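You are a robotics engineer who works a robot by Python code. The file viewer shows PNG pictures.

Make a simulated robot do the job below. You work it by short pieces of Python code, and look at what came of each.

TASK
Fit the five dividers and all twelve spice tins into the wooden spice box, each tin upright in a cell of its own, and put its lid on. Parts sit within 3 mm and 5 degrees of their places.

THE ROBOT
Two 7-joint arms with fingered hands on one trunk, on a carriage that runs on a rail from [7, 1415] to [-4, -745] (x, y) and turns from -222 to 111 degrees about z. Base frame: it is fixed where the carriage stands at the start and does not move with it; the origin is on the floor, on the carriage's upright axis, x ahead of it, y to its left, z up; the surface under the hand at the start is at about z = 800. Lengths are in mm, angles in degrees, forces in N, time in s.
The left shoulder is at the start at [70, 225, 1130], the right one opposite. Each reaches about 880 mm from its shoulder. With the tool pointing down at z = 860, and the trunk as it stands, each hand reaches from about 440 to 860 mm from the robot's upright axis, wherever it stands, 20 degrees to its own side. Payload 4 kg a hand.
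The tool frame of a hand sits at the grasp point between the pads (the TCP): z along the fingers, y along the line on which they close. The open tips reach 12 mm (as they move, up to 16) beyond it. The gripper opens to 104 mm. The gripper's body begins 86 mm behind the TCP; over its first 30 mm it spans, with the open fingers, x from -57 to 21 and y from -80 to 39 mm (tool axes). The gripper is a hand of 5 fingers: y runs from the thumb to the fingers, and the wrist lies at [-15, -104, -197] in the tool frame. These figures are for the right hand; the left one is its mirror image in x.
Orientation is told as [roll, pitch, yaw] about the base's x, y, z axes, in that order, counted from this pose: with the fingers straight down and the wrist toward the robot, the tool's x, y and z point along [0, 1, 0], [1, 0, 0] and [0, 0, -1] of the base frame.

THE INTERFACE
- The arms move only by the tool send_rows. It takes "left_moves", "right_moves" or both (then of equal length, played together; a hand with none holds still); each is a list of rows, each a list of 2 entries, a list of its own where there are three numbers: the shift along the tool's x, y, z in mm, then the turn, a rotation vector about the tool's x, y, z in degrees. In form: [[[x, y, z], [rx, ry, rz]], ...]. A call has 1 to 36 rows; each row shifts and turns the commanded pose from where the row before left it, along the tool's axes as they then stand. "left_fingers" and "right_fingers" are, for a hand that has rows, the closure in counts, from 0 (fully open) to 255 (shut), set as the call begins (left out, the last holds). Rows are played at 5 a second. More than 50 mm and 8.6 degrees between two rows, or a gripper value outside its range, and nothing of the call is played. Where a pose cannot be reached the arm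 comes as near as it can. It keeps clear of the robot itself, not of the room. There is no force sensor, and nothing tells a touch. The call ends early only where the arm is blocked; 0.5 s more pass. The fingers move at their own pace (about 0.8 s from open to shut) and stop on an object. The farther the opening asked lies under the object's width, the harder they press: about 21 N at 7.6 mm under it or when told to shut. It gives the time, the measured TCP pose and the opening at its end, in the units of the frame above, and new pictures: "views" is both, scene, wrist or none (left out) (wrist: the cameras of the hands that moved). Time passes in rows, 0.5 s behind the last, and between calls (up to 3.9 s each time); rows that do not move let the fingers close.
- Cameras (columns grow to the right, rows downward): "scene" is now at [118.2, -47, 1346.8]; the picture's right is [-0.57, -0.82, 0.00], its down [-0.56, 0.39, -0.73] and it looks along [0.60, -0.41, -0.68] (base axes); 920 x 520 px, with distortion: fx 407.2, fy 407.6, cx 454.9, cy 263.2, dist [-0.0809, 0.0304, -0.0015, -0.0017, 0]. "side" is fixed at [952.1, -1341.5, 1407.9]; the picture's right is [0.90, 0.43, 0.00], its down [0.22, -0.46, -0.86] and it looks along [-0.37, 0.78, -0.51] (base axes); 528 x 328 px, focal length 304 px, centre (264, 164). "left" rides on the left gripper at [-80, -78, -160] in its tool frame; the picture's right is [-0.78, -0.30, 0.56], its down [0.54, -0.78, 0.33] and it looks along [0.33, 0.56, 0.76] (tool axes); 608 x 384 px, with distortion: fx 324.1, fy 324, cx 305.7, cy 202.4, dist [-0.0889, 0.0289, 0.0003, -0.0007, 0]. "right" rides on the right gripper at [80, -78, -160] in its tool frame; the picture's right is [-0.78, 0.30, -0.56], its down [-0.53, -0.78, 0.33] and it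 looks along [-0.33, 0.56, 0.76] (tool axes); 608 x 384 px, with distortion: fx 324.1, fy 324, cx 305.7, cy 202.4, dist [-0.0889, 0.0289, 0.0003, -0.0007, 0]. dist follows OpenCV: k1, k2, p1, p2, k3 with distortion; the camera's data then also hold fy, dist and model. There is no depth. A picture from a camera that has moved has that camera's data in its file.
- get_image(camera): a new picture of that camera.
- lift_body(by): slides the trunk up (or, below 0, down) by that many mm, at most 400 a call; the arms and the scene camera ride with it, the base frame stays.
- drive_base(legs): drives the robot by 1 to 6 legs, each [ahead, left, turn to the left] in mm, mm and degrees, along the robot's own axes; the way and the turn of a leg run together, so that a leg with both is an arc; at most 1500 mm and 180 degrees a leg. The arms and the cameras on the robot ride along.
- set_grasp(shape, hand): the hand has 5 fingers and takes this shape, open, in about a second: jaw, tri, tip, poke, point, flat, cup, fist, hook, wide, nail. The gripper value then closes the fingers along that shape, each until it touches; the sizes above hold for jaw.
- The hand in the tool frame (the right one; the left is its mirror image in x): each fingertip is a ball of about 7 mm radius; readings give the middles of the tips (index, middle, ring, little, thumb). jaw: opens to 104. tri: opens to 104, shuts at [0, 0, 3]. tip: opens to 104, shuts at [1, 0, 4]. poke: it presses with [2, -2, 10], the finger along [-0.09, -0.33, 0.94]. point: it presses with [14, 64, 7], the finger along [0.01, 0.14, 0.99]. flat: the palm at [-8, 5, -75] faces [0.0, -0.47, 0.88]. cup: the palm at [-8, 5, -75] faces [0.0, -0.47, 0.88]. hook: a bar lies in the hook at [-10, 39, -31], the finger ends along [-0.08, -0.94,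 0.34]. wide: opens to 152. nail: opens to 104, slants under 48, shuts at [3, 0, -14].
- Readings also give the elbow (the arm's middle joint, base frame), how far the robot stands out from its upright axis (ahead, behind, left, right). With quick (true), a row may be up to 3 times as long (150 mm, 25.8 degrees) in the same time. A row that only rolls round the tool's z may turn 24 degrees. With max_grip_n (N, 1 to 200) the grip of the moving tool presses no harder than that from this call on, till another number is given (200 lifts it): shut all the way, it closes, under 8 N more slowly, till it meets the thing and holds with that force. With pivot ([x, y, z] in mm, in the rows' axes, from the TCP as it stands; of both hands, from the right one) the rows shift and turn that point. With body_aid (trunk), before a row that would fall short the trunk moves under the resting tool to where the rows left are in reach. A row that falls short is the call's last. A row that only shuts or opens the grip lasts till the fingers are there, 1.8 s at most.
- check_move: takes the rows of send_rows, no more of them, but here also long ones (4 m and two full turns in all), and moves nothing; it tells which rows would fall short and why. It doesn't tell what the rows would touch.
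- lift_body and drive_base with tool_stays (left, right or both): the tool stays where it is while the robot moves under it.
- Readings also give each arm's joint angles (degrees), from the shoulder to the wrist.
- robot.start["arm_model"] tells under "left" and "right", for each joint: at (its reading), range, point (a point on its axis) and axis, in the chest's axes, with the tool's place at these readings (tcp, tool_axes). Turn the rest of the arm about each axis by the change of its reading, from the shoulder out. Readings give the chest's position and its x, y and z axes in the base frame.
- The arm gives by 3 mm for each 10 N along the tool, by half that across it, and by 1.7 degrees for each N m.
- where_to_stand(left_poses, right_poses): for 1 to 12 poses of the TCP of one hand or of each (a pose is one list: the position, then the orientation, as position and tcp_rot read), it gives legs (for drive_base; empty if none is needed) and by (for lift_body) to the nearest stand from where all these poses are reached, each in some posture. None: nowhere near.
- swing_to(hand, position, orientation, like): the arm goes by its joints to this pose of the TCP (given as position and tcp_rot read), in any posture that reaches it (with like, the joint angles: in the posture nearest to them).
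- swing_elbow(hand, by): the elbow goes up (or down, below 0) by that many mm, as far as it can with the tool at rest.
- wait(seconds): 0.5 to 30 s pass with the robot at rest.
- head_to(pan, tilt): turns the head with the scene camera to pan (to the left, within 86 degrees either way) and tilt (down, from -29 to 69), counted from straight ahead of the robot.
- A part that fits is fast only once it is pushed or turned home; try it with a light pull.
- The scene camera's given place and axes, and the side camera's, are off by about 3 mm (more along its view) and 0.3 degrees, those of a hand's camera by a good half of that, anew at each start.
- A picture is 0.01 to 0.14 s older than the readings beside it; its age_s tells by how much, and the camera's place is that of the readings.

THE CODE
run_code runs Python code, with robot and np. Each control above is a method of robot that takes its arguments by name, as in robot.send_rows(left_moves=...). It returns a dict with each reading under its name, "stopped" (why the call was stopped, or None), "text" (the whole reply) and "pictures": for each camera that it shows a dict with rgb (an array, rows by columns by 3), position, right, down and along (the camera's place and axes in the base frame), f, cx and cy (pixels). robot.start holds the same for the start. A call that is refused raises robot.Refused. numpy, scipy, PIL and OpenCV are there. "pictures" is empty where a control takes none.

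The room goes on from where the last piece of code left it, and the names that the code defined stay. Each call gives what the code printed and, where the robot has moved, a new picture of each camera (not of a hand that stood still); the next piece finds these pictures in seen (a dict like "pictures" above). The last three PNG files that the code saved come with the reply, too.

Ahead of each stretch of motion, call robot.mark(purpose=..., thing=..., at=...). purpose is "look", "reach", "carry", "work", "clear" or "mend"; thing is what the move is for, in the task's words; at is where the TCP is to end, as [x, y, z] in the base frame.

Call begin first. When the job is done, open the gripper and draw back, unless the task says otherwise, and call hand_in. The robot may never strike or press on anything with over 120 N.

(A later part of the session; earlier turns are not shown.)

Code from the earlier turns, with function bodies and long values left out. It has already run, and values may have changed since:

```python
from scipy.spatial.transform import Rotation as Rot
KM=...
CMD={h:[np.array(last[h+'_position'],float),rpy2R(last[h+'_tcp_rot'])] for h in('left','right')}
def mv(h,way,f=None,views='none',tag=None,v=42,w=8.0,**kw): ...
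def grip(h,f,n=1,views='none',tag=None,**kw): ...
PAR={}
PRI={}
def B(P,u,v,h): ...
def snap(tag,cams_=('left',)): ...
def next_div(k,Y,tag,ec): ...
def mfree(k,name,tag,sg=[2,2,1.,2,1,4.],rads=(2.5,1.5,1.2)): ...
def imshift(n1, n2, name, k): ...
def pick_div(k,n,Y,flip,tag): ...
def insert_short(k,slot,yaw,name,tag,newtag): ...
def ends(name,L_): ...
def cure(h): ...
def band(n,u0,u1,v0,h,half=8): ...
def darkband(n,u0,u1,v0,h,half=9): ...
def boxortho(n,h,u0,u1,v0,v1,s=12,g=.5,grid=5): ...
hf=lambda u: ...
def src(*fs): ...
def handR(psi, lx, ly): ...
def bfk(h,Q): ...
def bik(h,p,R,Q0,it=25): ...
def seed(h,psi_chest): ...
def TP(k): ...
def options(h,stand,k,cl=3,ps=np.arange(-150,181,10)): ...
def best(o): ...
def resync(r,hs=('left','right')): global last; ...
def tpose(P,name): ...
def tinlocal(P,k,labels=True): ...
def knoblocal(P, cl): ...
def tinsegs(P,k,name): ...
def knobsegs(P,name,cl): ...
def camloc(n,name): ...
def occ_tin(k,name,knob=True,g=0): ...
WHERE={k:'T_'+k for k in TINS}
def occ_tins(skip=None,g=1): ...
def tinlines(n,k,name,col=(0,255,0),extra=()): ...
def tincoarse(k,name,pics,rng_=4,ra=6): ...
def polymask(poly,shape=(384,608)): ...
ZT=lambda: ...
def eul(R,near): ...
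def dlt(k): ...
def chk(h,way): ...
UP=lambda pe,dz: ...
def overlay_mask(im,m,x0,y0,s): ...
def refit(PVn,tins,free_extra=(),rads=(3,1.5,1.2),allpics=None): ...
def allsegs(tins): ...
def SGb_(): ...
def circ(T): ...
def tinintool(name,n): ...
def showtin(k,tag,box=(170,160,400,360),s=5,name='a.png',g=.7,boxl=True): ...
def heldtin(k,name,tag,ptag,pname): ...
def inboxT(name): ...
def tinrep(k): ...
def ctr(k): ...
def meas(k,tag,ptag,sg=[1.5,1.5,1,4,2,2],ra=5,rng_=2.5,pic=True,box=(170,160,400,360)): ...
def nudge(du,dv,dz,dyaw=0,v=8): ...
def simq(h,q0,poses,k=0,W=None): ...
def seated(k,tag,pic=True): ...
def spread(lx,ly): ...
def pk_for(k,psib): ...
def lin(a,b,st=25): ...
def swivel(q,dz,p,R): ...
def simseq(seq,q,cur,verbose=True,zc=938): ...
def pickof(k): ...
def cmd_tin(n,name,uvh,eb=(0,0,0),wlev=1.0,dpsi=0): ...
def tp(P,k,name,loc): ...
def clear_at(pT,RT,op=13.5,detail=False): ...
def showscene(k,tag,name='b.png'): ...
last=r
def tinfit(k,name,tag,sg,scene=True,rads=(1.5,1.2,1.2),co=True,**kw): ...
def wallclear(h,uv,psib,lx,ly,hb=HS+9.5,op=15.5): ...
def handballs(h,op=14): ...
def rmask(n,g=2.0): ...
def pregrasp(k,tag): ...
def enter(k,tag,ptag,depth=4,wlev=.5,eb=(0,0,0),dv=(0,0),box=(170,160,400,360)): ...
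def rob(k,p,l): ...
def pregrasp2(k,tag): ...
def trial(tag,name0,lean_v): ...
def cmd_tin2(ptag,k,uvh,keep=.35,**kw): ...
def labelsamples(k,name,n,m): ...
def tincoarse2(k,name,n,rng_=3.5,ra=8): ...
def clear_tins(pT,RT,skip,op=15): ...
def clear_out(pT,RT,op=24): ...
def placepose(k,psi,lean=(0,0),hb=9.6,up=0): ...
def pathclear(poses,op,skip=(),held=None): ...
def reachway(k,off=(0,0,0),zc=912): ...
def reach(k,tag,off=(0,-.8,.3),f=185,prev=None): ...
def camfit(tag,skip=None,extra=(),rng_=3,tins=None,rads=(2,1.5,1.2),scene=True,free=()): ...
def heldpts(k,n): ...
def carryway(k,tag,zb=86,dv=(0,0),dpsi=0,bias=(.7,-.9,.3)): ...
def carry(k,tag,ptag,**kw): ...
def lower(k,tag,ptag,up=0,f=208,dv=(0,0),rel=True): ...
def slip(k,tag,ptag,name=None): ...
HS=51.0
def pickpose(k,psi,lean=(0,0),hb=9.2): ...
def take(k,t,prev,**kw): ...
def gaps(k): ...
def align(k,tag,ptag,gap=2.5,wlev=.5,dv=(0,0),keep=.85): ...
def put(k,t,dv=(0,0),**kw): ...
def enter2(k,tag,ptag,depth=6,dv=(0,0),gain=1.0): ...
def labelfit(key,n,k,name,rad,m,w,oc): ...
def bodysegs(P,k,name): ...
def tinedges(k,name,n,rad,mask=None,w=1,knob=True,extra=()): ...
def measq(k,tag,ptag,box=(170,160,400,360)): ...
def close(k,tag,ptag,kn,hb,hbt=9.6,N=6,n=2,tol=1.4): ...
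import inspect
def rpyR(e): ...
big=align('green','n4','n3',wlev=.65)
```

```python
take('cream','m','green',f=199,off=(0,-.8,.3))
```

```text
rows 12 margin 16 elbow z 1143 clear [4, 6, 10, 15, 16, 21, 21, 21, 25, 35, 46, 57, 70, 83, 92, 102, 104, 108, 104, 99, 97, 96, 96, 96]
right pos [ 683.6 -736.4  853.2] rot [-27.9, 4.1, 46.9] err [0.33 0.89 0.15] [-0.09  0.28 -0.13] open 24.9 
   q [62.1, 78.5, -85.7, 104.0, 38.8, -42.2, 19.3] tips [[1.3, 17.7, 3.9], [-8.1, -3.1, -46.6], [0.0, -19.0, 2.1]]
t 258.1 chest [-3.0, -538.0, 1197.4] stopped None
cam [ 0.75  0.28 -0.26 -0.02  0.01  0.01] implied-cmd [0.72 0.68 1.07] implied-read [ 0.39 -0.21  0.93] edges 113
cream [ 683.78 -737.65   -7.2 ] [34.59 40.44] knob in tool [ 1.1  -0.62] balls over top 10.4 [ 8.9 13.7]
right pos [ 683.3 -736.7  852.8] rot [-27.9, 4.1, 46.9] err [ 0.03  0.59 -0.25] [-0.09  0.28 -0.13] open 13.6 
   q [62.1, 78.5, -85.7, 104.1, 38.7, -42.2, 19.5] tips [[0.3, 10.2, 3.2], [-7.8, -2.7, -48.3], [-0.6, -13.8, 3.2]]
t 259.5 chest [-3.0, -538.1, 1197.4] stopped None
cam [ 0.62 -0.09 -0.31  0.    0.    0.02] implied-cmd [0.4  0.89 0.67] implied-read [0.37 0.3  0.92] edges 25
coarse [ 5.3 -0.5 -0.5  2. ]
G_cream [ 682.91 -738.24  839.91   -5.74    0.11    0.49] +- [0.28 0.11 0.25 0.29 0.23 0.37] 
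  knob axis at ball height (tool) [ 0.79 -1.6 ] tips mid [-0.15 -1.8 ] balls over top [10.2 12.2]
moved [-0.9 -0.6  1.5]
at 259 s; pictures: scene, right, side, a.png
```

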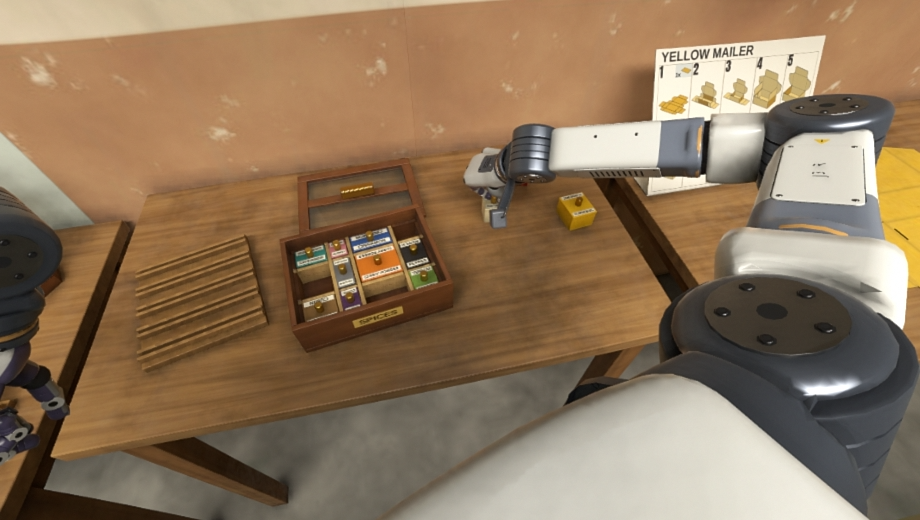

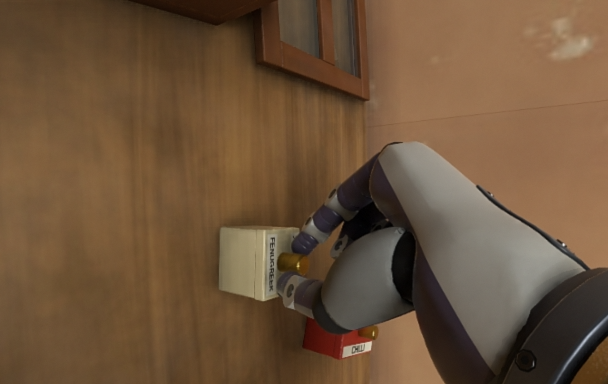

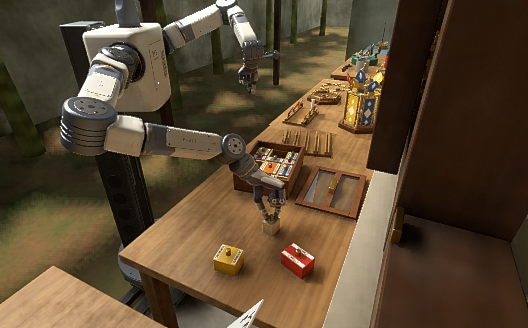

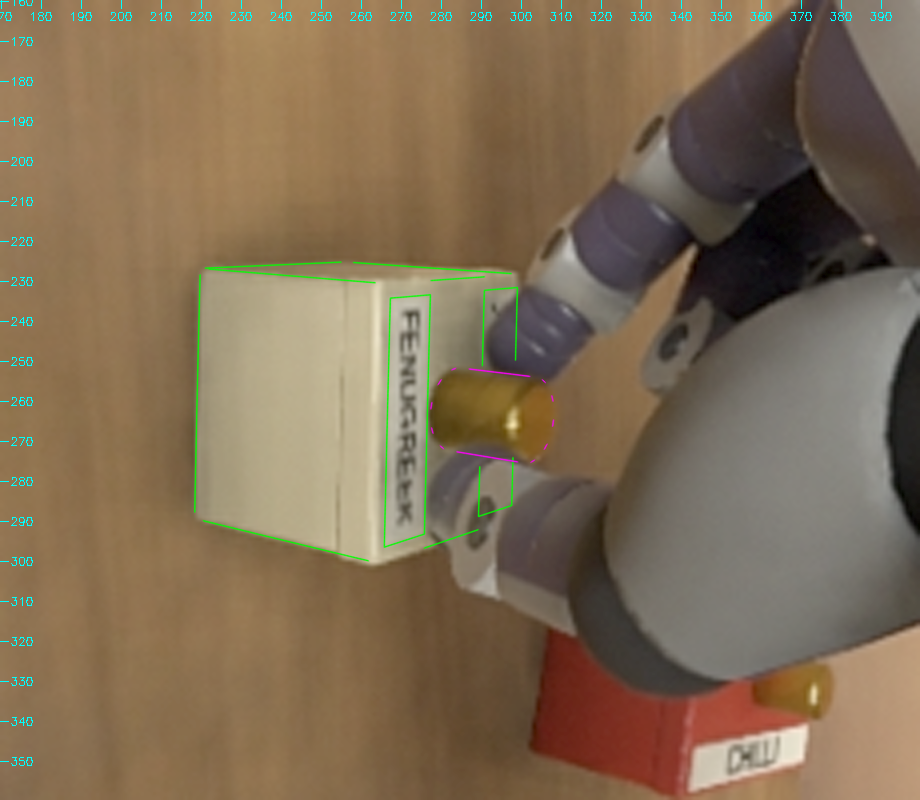

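```python
k='cream'; tag='m2b'; ptag='m2'
snap(tag,['scene','right']); n_=tag+':right'
PAR['n_'+n_]=PAR['n_'+ptag+':right'].copy(); PRI['n_'+n_]=(PAR['n_'+n_].copy(),np.array([.4,.4,.4,.06,.06,.06]))
camfit(tag,k,rng_=None); t=PAR['T_'+k]
tinfit(k,'G_'+k,tag,[3,3,.3,5,2,2],ra=12); print('moved',(PAR['G_'+k][[0,1,3]]-t).round(1)); showtin(k,tag,(170,160,400,360),4)
r=robot.get_image(camera='right'); print({a:b for a,b in r.items() if a not in('pictures','text')})
```

```text
cam [ 0.61 -0.1  -0.3   0.    0.    0.02] implied-cmd [0.4  0.9  0.66] implied-read [0.37 0.31 0.91] edges 25
coarse [5.35 0.   0.   0.  ]
G_cream [ 683.05 -738.26  839.77   -5.74    0.1     0.59] +- [0.24 0.08 0.21 0.2  0.17 0.27] 
  knob axis at ball height (tool) [ 0.65 -1.53] tips mid [-0.15 -1.8 ] balls over top [10.3 12.3]
moved [-0.7 -0.6  1.5]
{'stopped': None, 'taken': ''}
at 259 s; pictures: a.png
```

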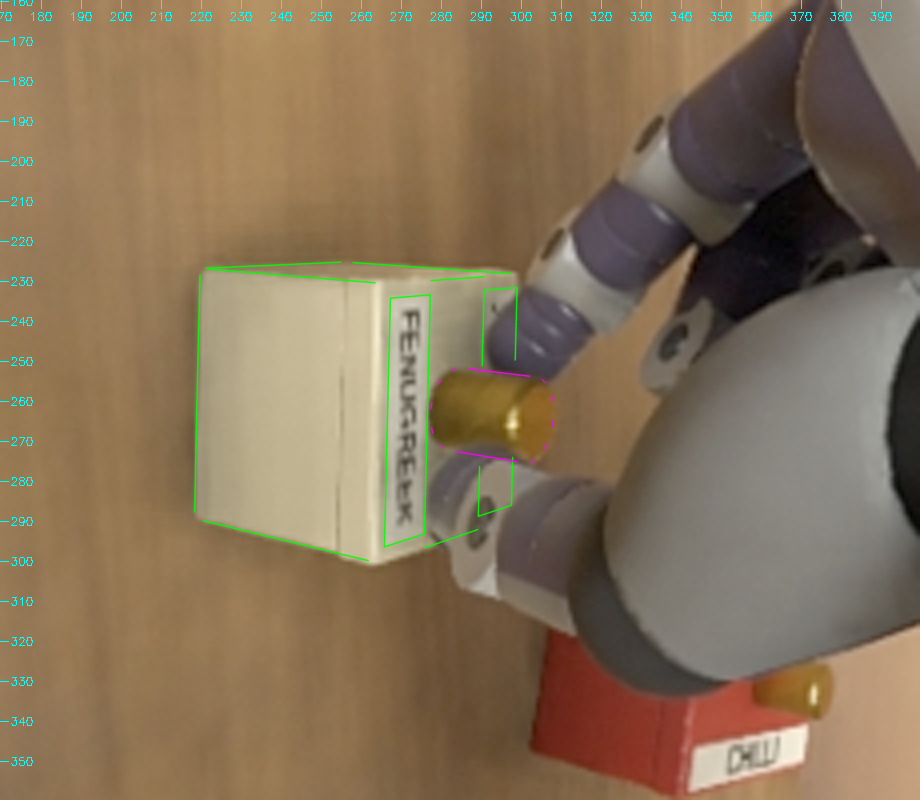

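```python
grip('right',255,n=1,max_grip_n=6)
k='cream'; tag='m2'; ptag='m2b'
snap(tag,['scene','right']); n_=tag+':right'
PAR['n_'+n_]=PAR['n_'+ptag+':right'].copy(); PRI['n_'+n_]=(PAR['n_'+n_].copy(),np.array([.4,.4,.4,.06,.06,.06]))
camfit(tag,k,rng_=None); t=PAR['T_'+k]
tinfit(k,'G_'+k,tag,[3,3,.3,5,2,2],ra=12); print('moved',(PAR['G_'+k][[0,1,3]]-t).round(1)); showtin(k,tag,(170,160,400,360),4)
```

```text
right pos [ 683.5 -736.5  852.7] rot [-27.9, 4.0, 46.9] err [ 0.23  0.79 -0.35] [-0.02  0.21 -0.13] open 13.7 
   q [62.1, 78.5, -85.7, 104.0, 38.7, -42.1, 19.5] tips [[0.3, 10.2, 3.2], [-8.6, -2.3, -53.1], [0.4, -13.9, 2.0]]
t 260.0 chest [-2.9, -538.0, 1197.4] stopped None
cam [ 0.49  0.03 -0.32 -0.01 -0.02  0.03] implied-cmd [0.37 0.86 0.47] implied-read [0.14 0.07 0.82] edges 25
coarse [5.25 0.5  0.5  2.  ]
G_cream [ 683.37 -738.13  839.72   -5.18    0.03    0.66] +- [0.25 0.09 0.22 0.23 0.18 0.28] 
  knob axis at ball height (tool) [ 0.16 -1.19] tips mid [ 0.35 -1.85] balls over top [10.2 12.7]
moved [-0.4 -0.5  2. ]
at 260 s; pictures: scene, side, a.png
```

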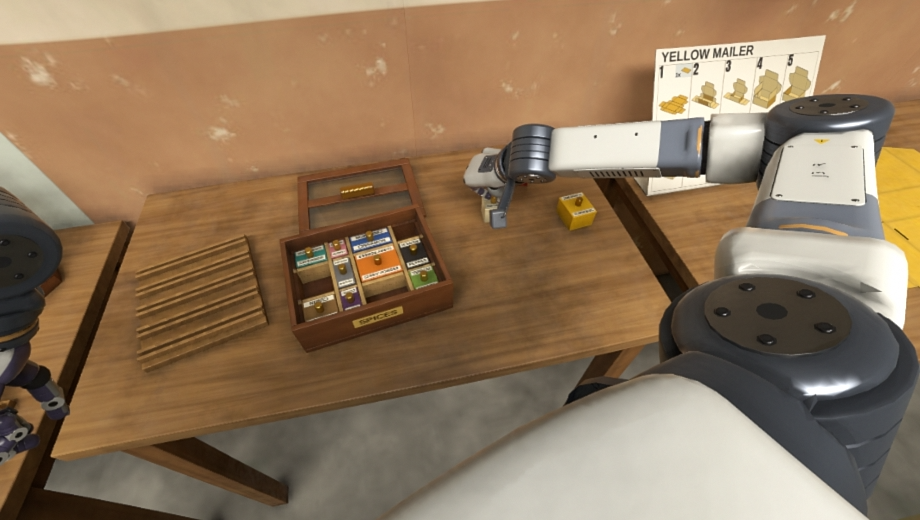

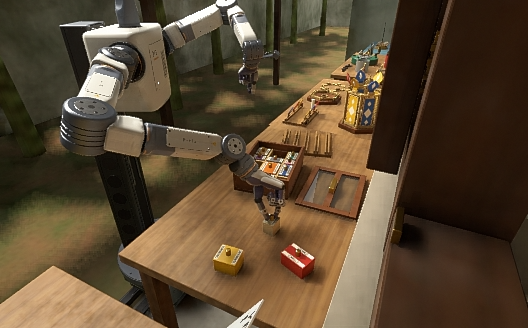

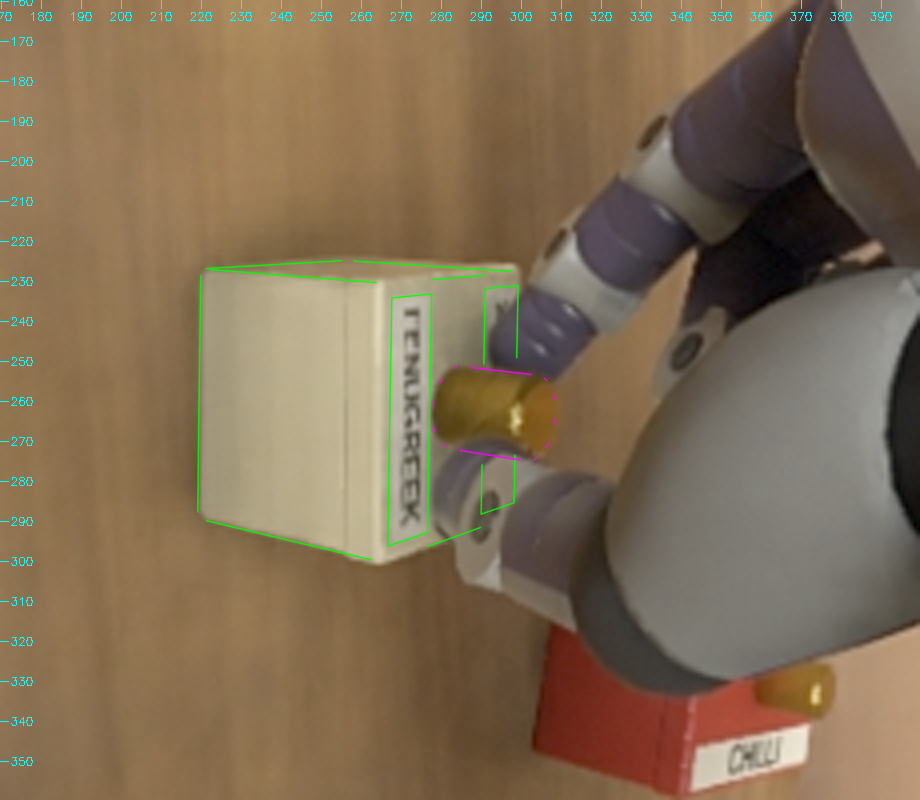

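```python
robot.mark(purpose='carry',thing='cream spice tin',at=B(PAR,*ctr('cream'),HS+13).round(1).tolist())
mv('right',[(CMD['right'][0]+[0,0,7],cure('right'),7)])
snap('m2c',['scene','right']); print(slip('cream','m2c','m2'))
showtin('cream','m2c',(170,160,400,360),4)
```

```text
right pos [ 683.4 -737.   858.8] rot [-27.9, 3.9, 46.8] err [ 0.13  0.29 -1.25] [ 0.06  0.14 -0.23] open 13.5 
   q [62.6, 78.9, -85.3, 104.6, 39.6, -42.8, 18.6] tips [[0.3, 10.2, 3.2], [-8.6, -2.3, -53.1], [0.4, -13.9, 2.0]]
t 260.9 chest [-3.0, -538.0, 1197.4] stopped None
('slip px,px,deg', array([-0.06,  0.45, -2.02]), 0.041)
at 261 s; pictures: scene, right, side, a.png
```

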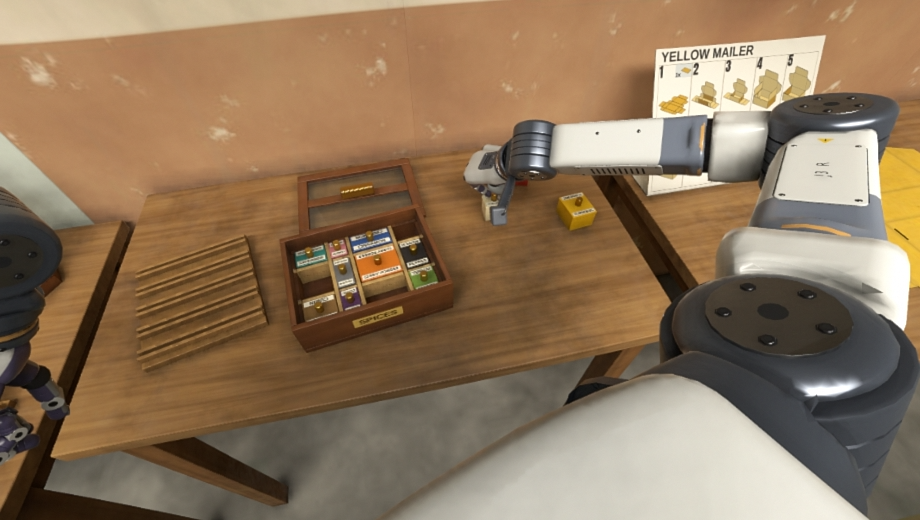

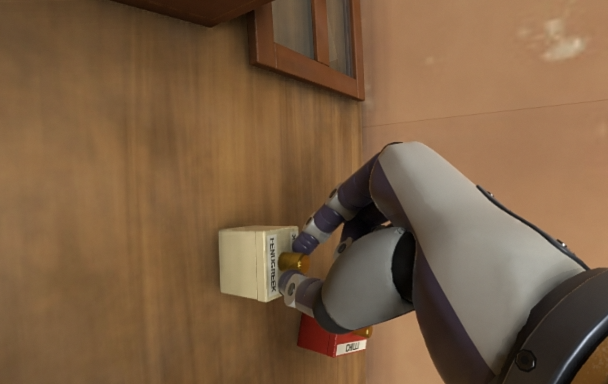

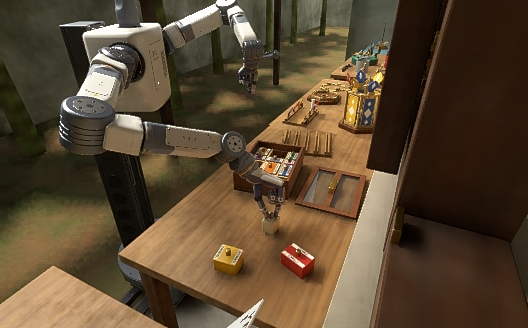

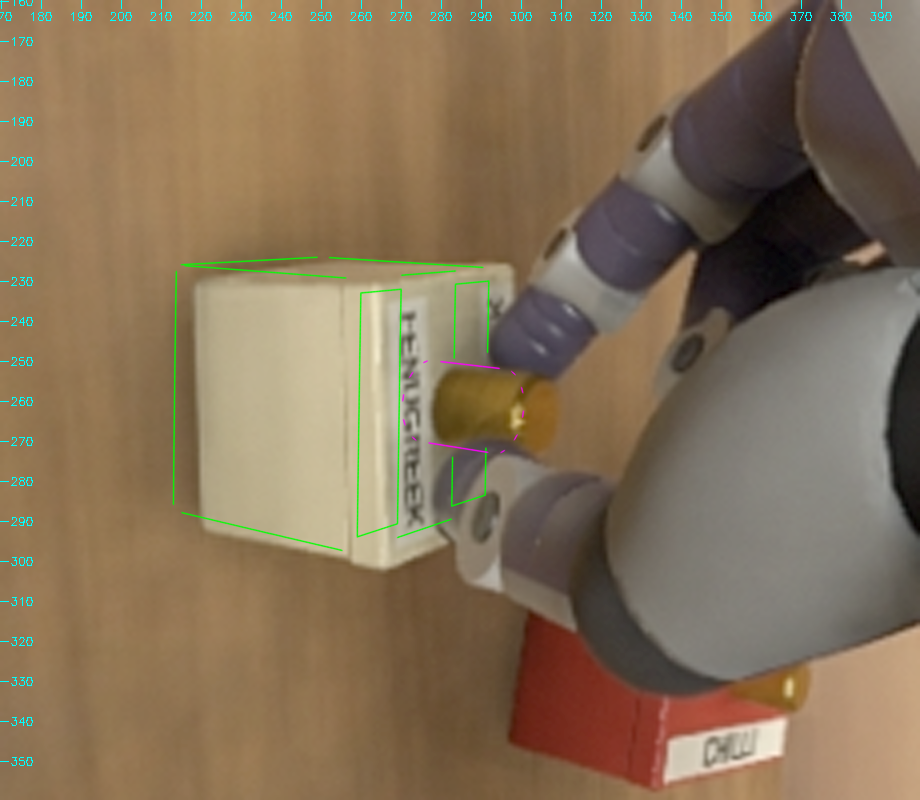

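```python
grip('right',255,n=1,max_grip_n=7.5)
snap('m2d',['scene','right']); print(slip('cream','m2d','m2c'))
showtin('cream','m2d',(170,160,400,360),4)
```

```text
right pos [ 683.4 -737.   858.8] rot [-27.9, 3.9, 46.8] err [ 0.13  0.29 -1.25] [ 0.06  0.14 -0.23] open 13.5 
   q [62.6, 78.9, -85.3, 104.6, 39.7, -42.8, 18.6] tips [[0.3, 10.2, 3.2], [-8.6, -2.3, -53.1], [0.4, -13.9, 2.0]]
t 261.2 chest [-2.9, -538.0, 1197.4] stopped None
('slip px,px,deg', array([-0.01,  0.03, -0.03]), 0.005)
at 261 s; pictures: scene, side, a.png
```

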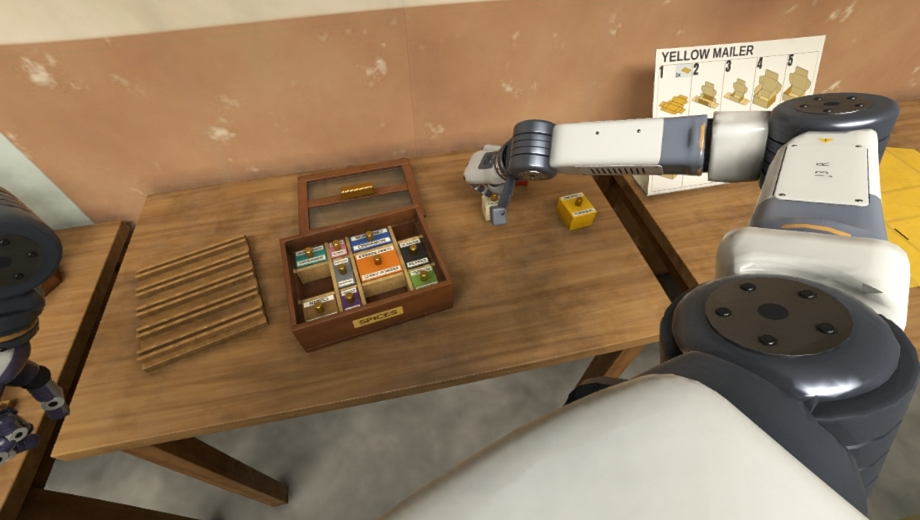

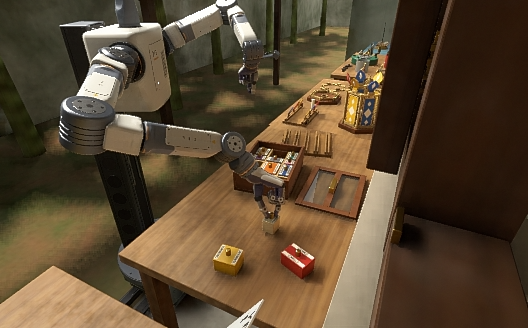

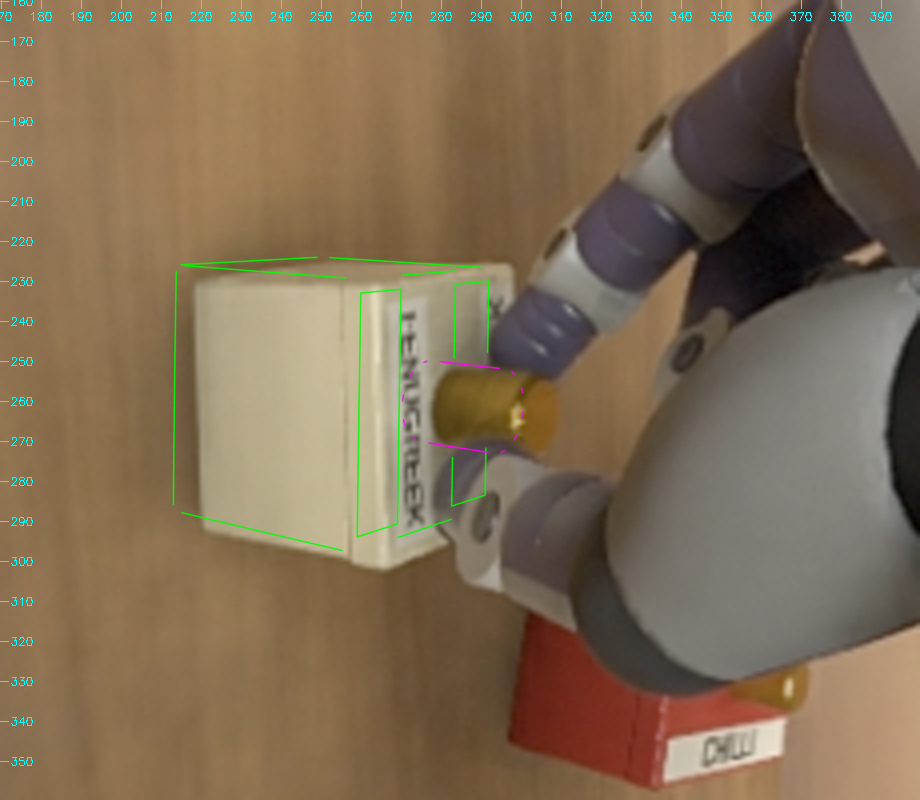

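```python
meas('cream','m2d','m2',sg=[2,2,1.2,6,3,3],ra=8,rng_=None)
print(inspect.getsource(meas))
for w in (.5,.75,1.):
    top,yaw,lean,bot=inboxT(WHERE['cream']); c=ctr('cream')
    p1,e1=cmd_tin('m2d:right',WHERE['cream'],(*c,HS),wlev=w)
    print(w,p1.round(1),e1.round(1),clear_at(p1,rpyR(e1),11.5,True),clear_at(p1,rpyR(e1),7+51*(1-213/255),True))
```

```text
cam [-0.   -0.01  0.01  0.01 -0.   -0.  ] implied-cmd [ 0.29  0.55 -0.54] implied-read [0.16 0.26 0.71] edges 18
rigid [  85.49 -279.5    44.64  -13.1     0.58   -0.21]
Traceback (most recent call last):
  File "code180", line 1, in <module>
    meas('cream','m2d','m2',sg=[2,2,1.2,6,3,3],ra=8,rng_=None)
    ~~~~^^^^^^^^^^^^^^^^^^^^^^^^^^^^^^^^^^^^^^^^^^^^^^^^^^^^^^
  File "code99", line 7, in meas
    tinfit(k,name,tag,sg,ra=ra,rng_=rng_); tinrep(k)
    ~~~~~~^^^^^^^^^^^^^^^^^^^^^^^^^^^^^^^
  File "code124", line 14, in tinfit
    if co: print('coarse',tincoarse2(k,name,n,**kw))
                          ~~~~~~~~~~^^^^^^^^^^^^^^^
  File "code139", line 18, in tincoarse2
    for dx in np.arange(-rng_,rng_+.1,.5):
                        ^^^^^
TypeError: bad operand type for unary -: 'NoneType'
at 261 s; pictures: none, as the robot has not moved
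```

```python
WHERE['cream']='G_cream'
meas('cream','m2d','m2',sg=[2,2,1.2,6,3,3],ra=8,rng_=2)
for w in (.5,.75,1.):
    top,yaw,lean,bot=inboxT(WHERE['cream']); c=ctr('cream')
    p1,e1=cmd_tin('m2d:right',WHERE['cream'],(*c,HS),wlev=w)
    print(w,p1.round(1),e1.round(1),clear_at(p1,rpyR(e1),11.5,True),clear_at(p1,rpyR(e1),7+51*(1-213/255),True))
```

```text
cam [-0.   -0.01  0.01  0.01 -0.   -0.  ] implied-cmd [ 0.29  0.55 -0.54] implied-read [0.16 0.26 0.71] edges 18
rigid [  85.49 -279.5    44.64  -13.1     0.58   -0.21]
coarse [ 5.11  0.5  -0.5   3.  ]
H_cream_m2d [ 683.35 -738.46  845.75   -2.81   -1.21    1.72] +- [0.44 0.14 0.39 0.3  0.24 0.39] 
  knob axis at ball height (tool) [ 0.1  -0.83] tips mid [ 0.35 -1.85] balls over top [10.5 12.3]
cream top [  85.54 -279.53   44.68] yaw -10.7 top leans (u,v) deg [1.9 0.9] bottom off centre [  22.24 -189.82] low h 4.8 gaps near,far,right,left [  20.7  -23.8 -190.9  188.7]
0.5 [ 633.5 -553.2  866.4] [-28.3   2.8  57.7] (np.float64(7.8), [-4.0, 24.0, -6.0]) (np.float64(5.3), [-4.0, 28.0, -6.0])
0.75 [ 633.4 -553.3  866.4] [-28.4   2.3  57.7] (np.float64(7.9), [-4.0, 24.0, -6.0]) (np.float64(5.4), [-4.0, 28.0, -6.0])
1.0 [ 633.3 -553.4  866.4] [-28.6   1.8  57.7] (np.float64(8.1), [-4.0, 24.0, -6.0]) (np.float64(5.5), [-6.0, -28.0, -8.0])
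at 261 s; pictures: a.png
```

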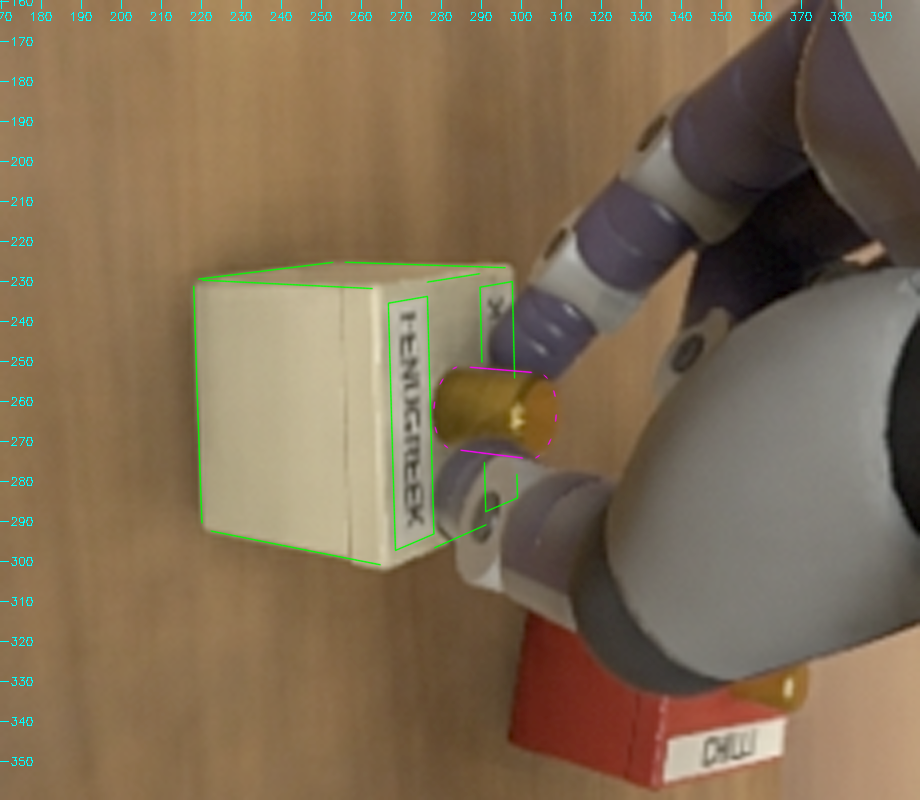

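```python
carry('cream','m3','m2d',bias=(0,-.2,.3))
```

```text
rows 11 margin 27 elbow z 1129 [-28.3   2.8  57.7] hand clear 28.0 tin clear [80, 80, 80, 81, 83, 87, 98, 100, 82, 64, 46, 28, 14, 13, 11, 10, 5, 7, 7, 7, 7, 7]
right pos [ 633.6 -552.4  910.5] rot [-28.1, 3.0, 57.6] err [-0.21  0.48  0.14] [-0.03  0.27 -0.12] open 13.5 
   q [68.0, 61.0, -80.5, 114.7, 38.0, -63.5, 21.8] tips [[0.3, 10.2, 3.2], [-8.6, -2.3, -53.1], [0.4, -13.9, 2.0]]
t 263.8 chest [-2.7, -538.2, 1192.1] stopped None
cam [-1.26 -0.2  -1.02  0.09  0.08  0.06] implied-cmd [-1.47  1.21 -0.09] implied-read [-1.26  0.73 -0.23] edges 1428
rigid [ 60.68 -89.07  95.43   0.13   0.86   0.48]
coarse [6.61 0.   0.   1.  ]
H_cream_m3 [ 632.3  -553.2   896.67    8.24   -0.59    1.53] +- [0.45 0.08 0.38 0.29 0.23 0.39] 
  knob axis at ball height (tool) [ 0.32 -0.91] tips mid [ 0.35 -1.85] balls over top [10.4 12. ]
cream top [ 60.35 -89.02  95.61] yaw 0.4 top leans (u,v) deg [1.5 0.6] bottom off centre [-2.69  0.87] low h 56.0 gaps near,far,right,left [-0.9  4.5  2.5  0.8]
('slip px,px,deg', array([-0.01,  0.13, -0.39]), 0.036)
at 264 s; pictures: scene, right, side, a.png, b.png
```

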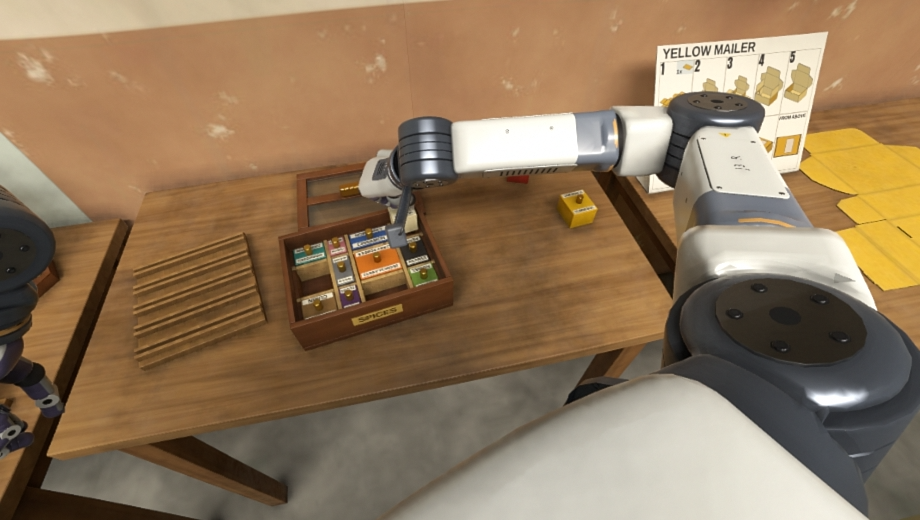

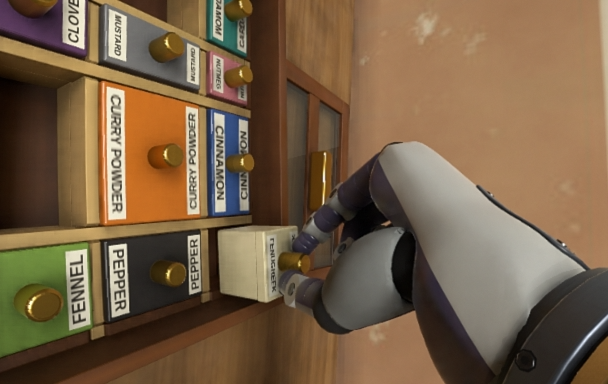

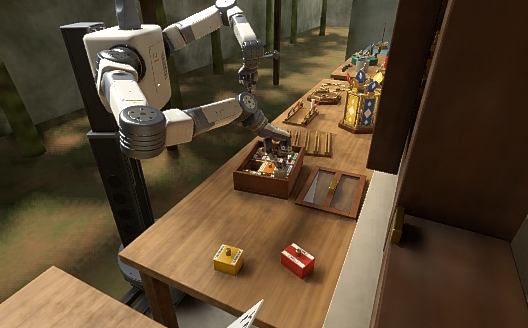

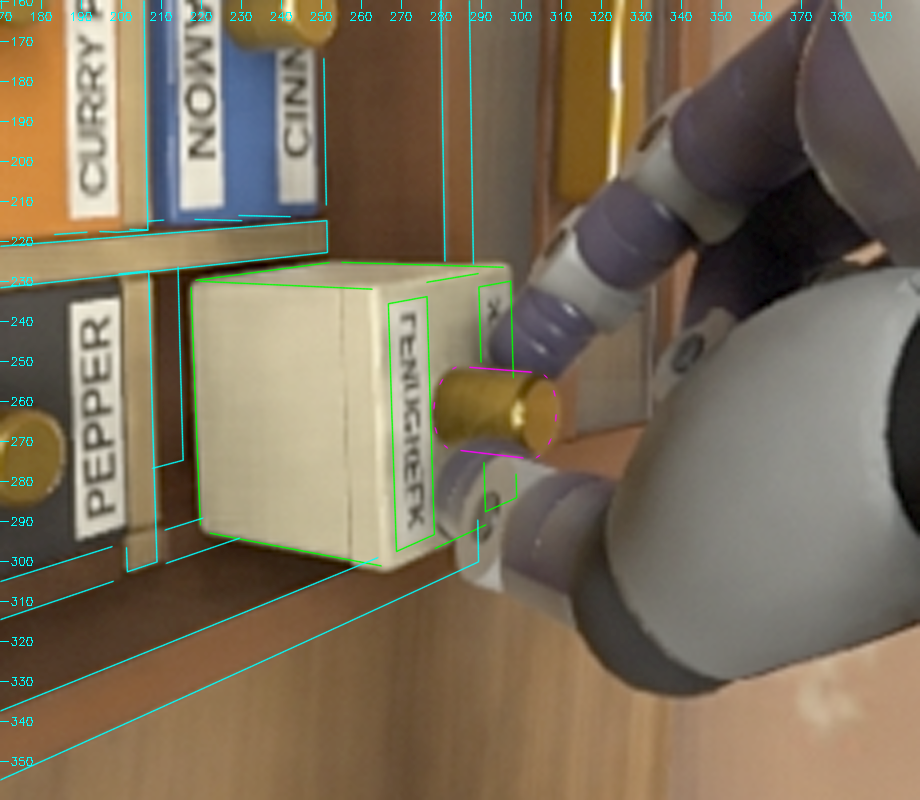

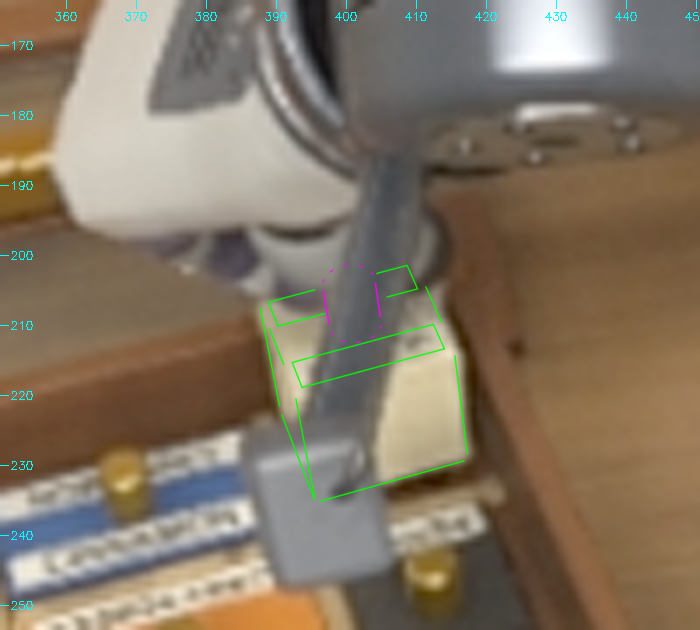

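```python
put('cream','m',f=213,up=.5)
```

```text
step [ 1.9 -0.7 -8.3] [-0.4 -0.7 -0.4]
right pos [ 636.5 -553.   901.8] rot [-28.9, 2.2, 57.5] err [ 0.76  0.57 -0.31] [-0.19 -0.11  0.18] open 13.5 
   q [66.7, 61.0, -80.8, 114.4, 35.4, -62.2, 22.9] tips [[0.3, 10.2, 3.2], [-8.6, -2.3, -53.1], [0.4, -13.9, 2.0]]
t 264.8 chest [-2.7, -538.3, 1192.1] stopped None
('slip px,px,deg', array([-0.01,  0.04, -0.09]), 0.014)
cam [-1.13 -0.11 -0.4   0.17  0.08  0.06] implied-cmd [-0.66  1.04 -0.23] implied-read [-1.42  0.46  0.08] edges 1391
rigid [ 63.2  -90.23  87.21   0.35   0.46   0.47]
coarse [6.65 0.   0.   0.  ]
H_cream_m4 [ 635.26 -554.03  888.3     8.45   -0.53    0.34] +- [0.31 0.08 0.25 0.28 0.22 0.33] 
  knob axis at ball height (tool) [ 0.36 -0.95] tips mid [ 0.35 -1.85] balls over top [10.4 12. ]
cream top [ 63.17 -90.25  87.24] yaw 0.6 top leans (u,v) deg [0.3 0.5] bottom off centre [ 0.94 -0.32] low h 48.0 gaps near,far,right,left [2.6 0.8 1.3 1.9]
step [-0.9  0.3] -8.7 -0.6
right pos [ 634.4 -552.5  893.2] rot [-28.9, 2.2, 57.5] err [-0.36  0.89 -0.24] [-0.19 -0.11  0.18] open 13.5 
   q [65.7, 60.7, -81.1, 114.0, 34.1, -61.6, 23.6] tips [[0.3, 10.2, 3.2], [-8.6, -2.3, -53.1], [0.4, -13.9, 2.0]]
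t 265.8 chest [-2.7, -538.3, 1192.1] stopped None
('slip px,px,deg', array([ 0.  , -0.04,  0.  ]), 0.017)
cam [-0.18  0.12 -0.34  0.11  0.16 -0.  ] implied-cmd [-0.56  1.02  0.19] implied-read [-0.19  0.13  0.42] edges 1366
rigid [ 62.35 -89.99  78.98   0.55   0.29   0.61]
coarse [5.83 0.   0.   0.  ]
H_cream_m5 [ 634.41 -553.87  880.07    8.26   -0.62    0.24] +- [0.32 0.08 0.25 0.29 0.22 0.46] 
  knob axis at ball height (tool) [ 0.37 -0.95] tips mid [ 0.35 -1.85] balls over top [10.4 12. ]
cream top [ 62.35 -89.98  79.01] yaw 0.4 top leans (u,v) deg [0.2 0.6] bottom off centre [ 0.19 -0.11] low h 39.8 gaps near,far,right,left [2.  1.6 1.6 1.8]
slip 0.04, z lag change 0.1
step [ -0.2  -0.1 -27.5] wall (np.float64(7.3), [-4.0, 24.0, -6.0]) (np.float64(4.8), [-4.0, 28.0, -6.0])
right pos [ 635.4 -552.8  865.7] rot [-28.9, 2.2, 57.5] err [ 0.82  0.69 -0.23] [-0.19 -0.11  0.18] open 13.5 
   q [63.9, 60.0, -83.4, 112.0, 30.5, -58.7, 25.8] tips [[0.3, 10.2, 3.2], [-8.6, -2.3, -53.1], [0.4, -13.9, 2.0]]
t 267.0 chest [-3.2, -537.3, 1192.0] stopped None
('slip px,px,deg', array([ 0.01, -0.16,  0.76]), 0.048)
cam [-0.71  0.7  -0.29  0.17  0.1   0.01] implied-cmd [ 0.04  0.28 -0.44] implied-read [-0.78 -0.41 -0.21] edges 1177
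rigid [ 62.64 -90.86  50.87   0.4    0.27   0.58]
coarse [4.61 0.   0.   0.  ]
H_cream_m6 [ 634.78 -554.43  851.72    8.33   -0.24    1.63] +- [0.57 0.09 0.41 0.39 0.45 0.72] 
  knob axis at ball height (tool) [ 0.3  -0.61] tips mid [ 0.35 -1.85] balls over top [10.7 12. ]
cream top [ 62.64 -90.58  50.66] yaw 0.5 top leans (u,v) deg [1.6 0.3] bottom off centre [-0.47 -0.45] low h 11.1 gaps near,far,right,left [1.3 2.2 1.2 2.1]
right pos [ 635.4 -552.8  866. ] rot [-28.9, 2.2, 57.5] err [0.82 0.69 0.07] [-0.19 -0.11  0.18] open 15.1 
   q [63.9, 60.0, -83.4, 112.0, 30.6, -58.7, 25.8] tips [[0.8, 12.5, 3.5], [-8.6, -2.3, -53.1], [0.1, -15.9, 1.7]]
t 267.6 chest [-3.2, -537.3, 1192.0] stopped None
cam [-0.86  0.72 -0.07  0.16  0.11  0.03] implied-cmd [ 0.18  0.22 -0.43] implied-read [-0.63 -0.46 -0.5 ] edges 1163
coarse [4.69 0.   0.   0.  ]
P_cream [ 634.73 -554.57  851.86    8.17    0.3     0.67] +- [0.66 0.09 0.47 0.4  0.43 0.61] 
  knob axis at ball height (tool) [ 0.52 -1.  ] tips mid [ 0.45 -1.7 ] balls over top [ 9.8 12.6]
cream top [ 62.57 -90.72  50.8 ] yaw 0.3 top leans (u,v) deg [ 0.7 -0.3] bottom off centre [ 0.11 -0.22] low h 11.5 gaps near,far,right,left [1.9 1.7 1.5 1.9]
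at 268 s; pictures: scene, right, side, b.png, a.png
```

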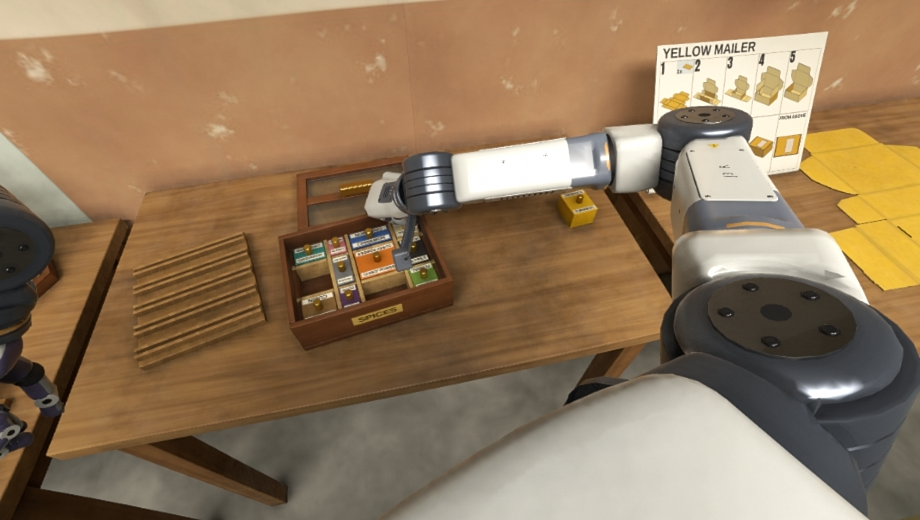

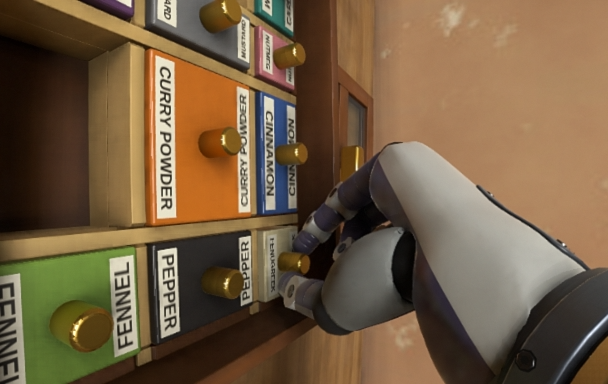

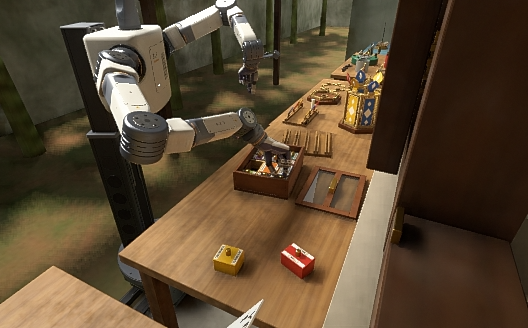

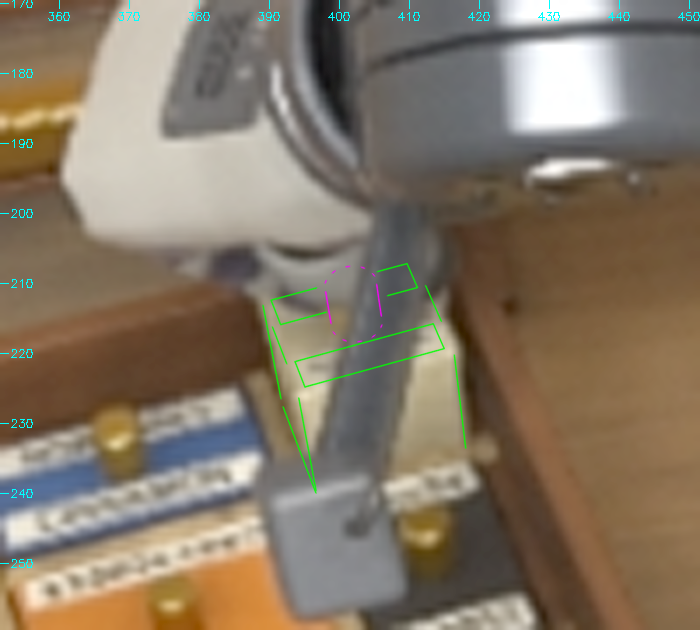

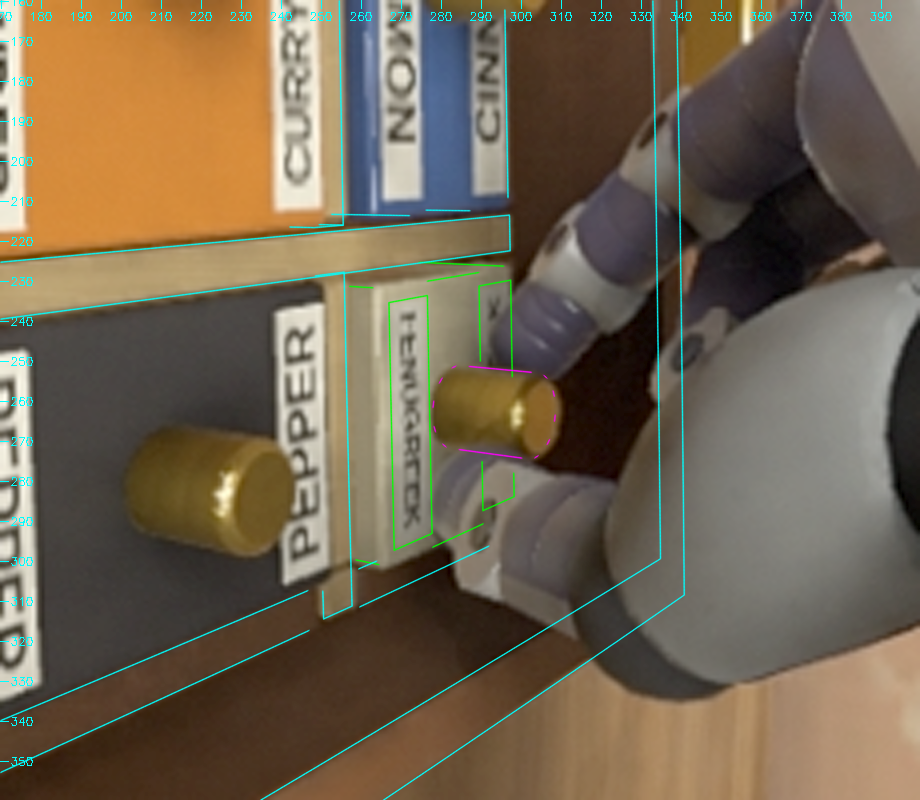

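```python
q=last['right_joint angles']; cur=(CMD['right'][0]+[0,0,40],cure('right'))
for pb,l in [(-40,(5,10)),(-40,(8,10)),(-45,(5,10)),(-35,(10,10)),(-30,(12,5)),(40,(5,-5)),(45,(5,10)),(50,(0,0)),(35,(10,0)),(30,(12,0))]:
    print(pb,l); simseq([('red',pb,l),('yellow',0,(0,0))],q,cur)
print(KM['right']['rg'])
```

```text
-40 (5, 10)
  red     pick   29 [ 65.  69. -78.  63.  84. -43. -12.] place  -33 [  75.   36.  -94.  110.   56. -111.  128.] mg 0 (j6) err 15.0 elbow zmin 1116 wall 5.7
  yellow  pick    6 [  76.   99. -103.   99.   63.  -30.   38.] place    8 [ 76.  32. -95. 105.  38. -84.  97.] mg 2 (j6) err 0.0 elbow zmin 1117 wall 24.0
-40 (8, 10)
  red     pick   29 [ 66.  67. -78.  60.  83. -47. -13.] place  -33 [  73.   37.  -90.  110.   57. -111.  125.] mg 0 (j6) err 12.3 elbow zmin 1108 wall 7.0
  yellow  pick    6 [ 71.  99. -99.  99.  63. -29.  38.] place    8 [ 73.  32. -92. 105.  36. -86.  95.] mg 2 (j6) err 0.0 elbow zmin 1105 wall 24.0
-45 (5, 10)
  red     pick   24 [ 65.  69. -78.  64.  78. -44.  -3.] place  -38 [  77.   35.  -95.  108.   60. -111.  133.] mg 0 (j6) err 15.8 elbow zmin 1123 wall 6.9
  yellow  pick    6 [  79.   99. -105.   99.   63.  -31.   37.] place    8 [ 78.  31. -98. 105.  39. -83.  99.] mg 2 (j6) err 0.0 elbow zmin 1126 wall 24.0
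-35 (10, 10)
  red     pick   34 [ 67.  65. -78.  57.  87. -49. -21.] place  -28 [  71.   38.  -87.  111.   55. -110.  119.] mg 0 (j6) err 7.3 elbow zmin 1100 wall 6.8
  yellow  pick    6 [ 66.  99. -95.  99.  63. -29.  39.] place    8 [ 71.  32. -89. 105.  35. -87.  93.] mg 3 (j6) err 0.0 elbow zmin 1092 wall 24.0
-30 (12, 5)
  red     pick   39 [ 68.  62. -76.  48.  96. -55. -35.] place  -23 [  71.   43.  -87.  115.   53. -103.  116.] mg 5 (j6) err 0.0 elbow zmin 1104 wall 6.2
  yellow  pick    6 [ 66.  99. -94.  99.  63. -29.  39.] place    8 [ 71.  32. -88. 105.  35. -87.  93.] mg 10 (j6) err 0.0 elbow zmin 1091 wall 24.0
40 (5, -5)
  red     pick  110 [ -66.  -23. -147.    2. -164. -115. -172.] place   48 [ -66.  -23. -147.    2. -164. -115.  172.] mg 0 (j1) err 1308.5 elbow zmin 887 wall 5.2
  yellow  pick    6 [ -66.  -23. -147.    2. -164. -115.  172.] place    8 [ -66.  -23. -147.    2. -164. -115.  172.] mg 0 (j1) err 1180.5 elbow zmin 1081 wall 24.0
45 (5, 10)
  red     pick  114 [ -66.  -23. -147.    2. -164. -115.  172.] place   52 [ -66.  -23. -147.    2. -164. -115.  172.] mg 0 (j1) err 1309.7 elbow zmin 1081 wall 3.3
  yellow  pick    6 [ -66.  -23. -147.    2. -164. -115.  172.] place    8 [ -66.  -23. -147.    2. -164. -115.  172.] mg 0 (j1) err 1180.5 elbow zmin 1081 wall 24.0
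50 (0, 0)
  red     pick  120 [ -66.  147.   59.    2.  164. -115. -172.] place   58 [ -66.  147.   66.    2.  152. -115. -172.] mg 0 (j1) err 725.0 elbow zmin 1004 wall 5.5
  yellow  pick    6 [ -66.  147.   87.    2.  164. -115. -172.] place    8 [-66. 147.  49. 108.  52. -64. 120.] mg 0 (j1) err 600.4 elbow zmin 1244 wall 24.0
35 (10, 0)
  red     pick  105 [ 73.  73.  98.   2. -66. -75. 172.] place   43 [ -66.  -23. -147.    2. -164. -115.  172.] mg 0 (j1) err 1300.9 elbow zmin 1006 wall 5.7
  yellow  pick    6 [ -66.  -23. -147.    2. -164. -115.  172.] place    8 [ -66.  -23. -147.    2. -164. -115.  172.] mg 0 (j1) err 1180.5 elbow zmin 1081 wall 24.0
30 (12, 0)
  red     pick  100 [  72.   40.  -26.    9.   60.  -96. -114.] place   38 [ -66.  -23. -147.    2. -164. -115.  172.] mg 0 (j1) err 1300.9 elbow zmin 913 wall 5.8
  yellow  pick    6 [ -66.  -23. -147.    2. -164. -115.  172.] place    8 [ -66.  -23. -147.    2. -164. -115.  172.] mg 0 (j1) err 1180.5 elbow zmin 1081 wall 24.0
[[ -66.  170.]
 [ -23.  147.]
 [-147.  147.]
 [   2.  144.]
 [-164.  164.]
 [-115.  115.]
 [-172.  172.]]
at 268 s; pictures: none, as the robot has not moved
```

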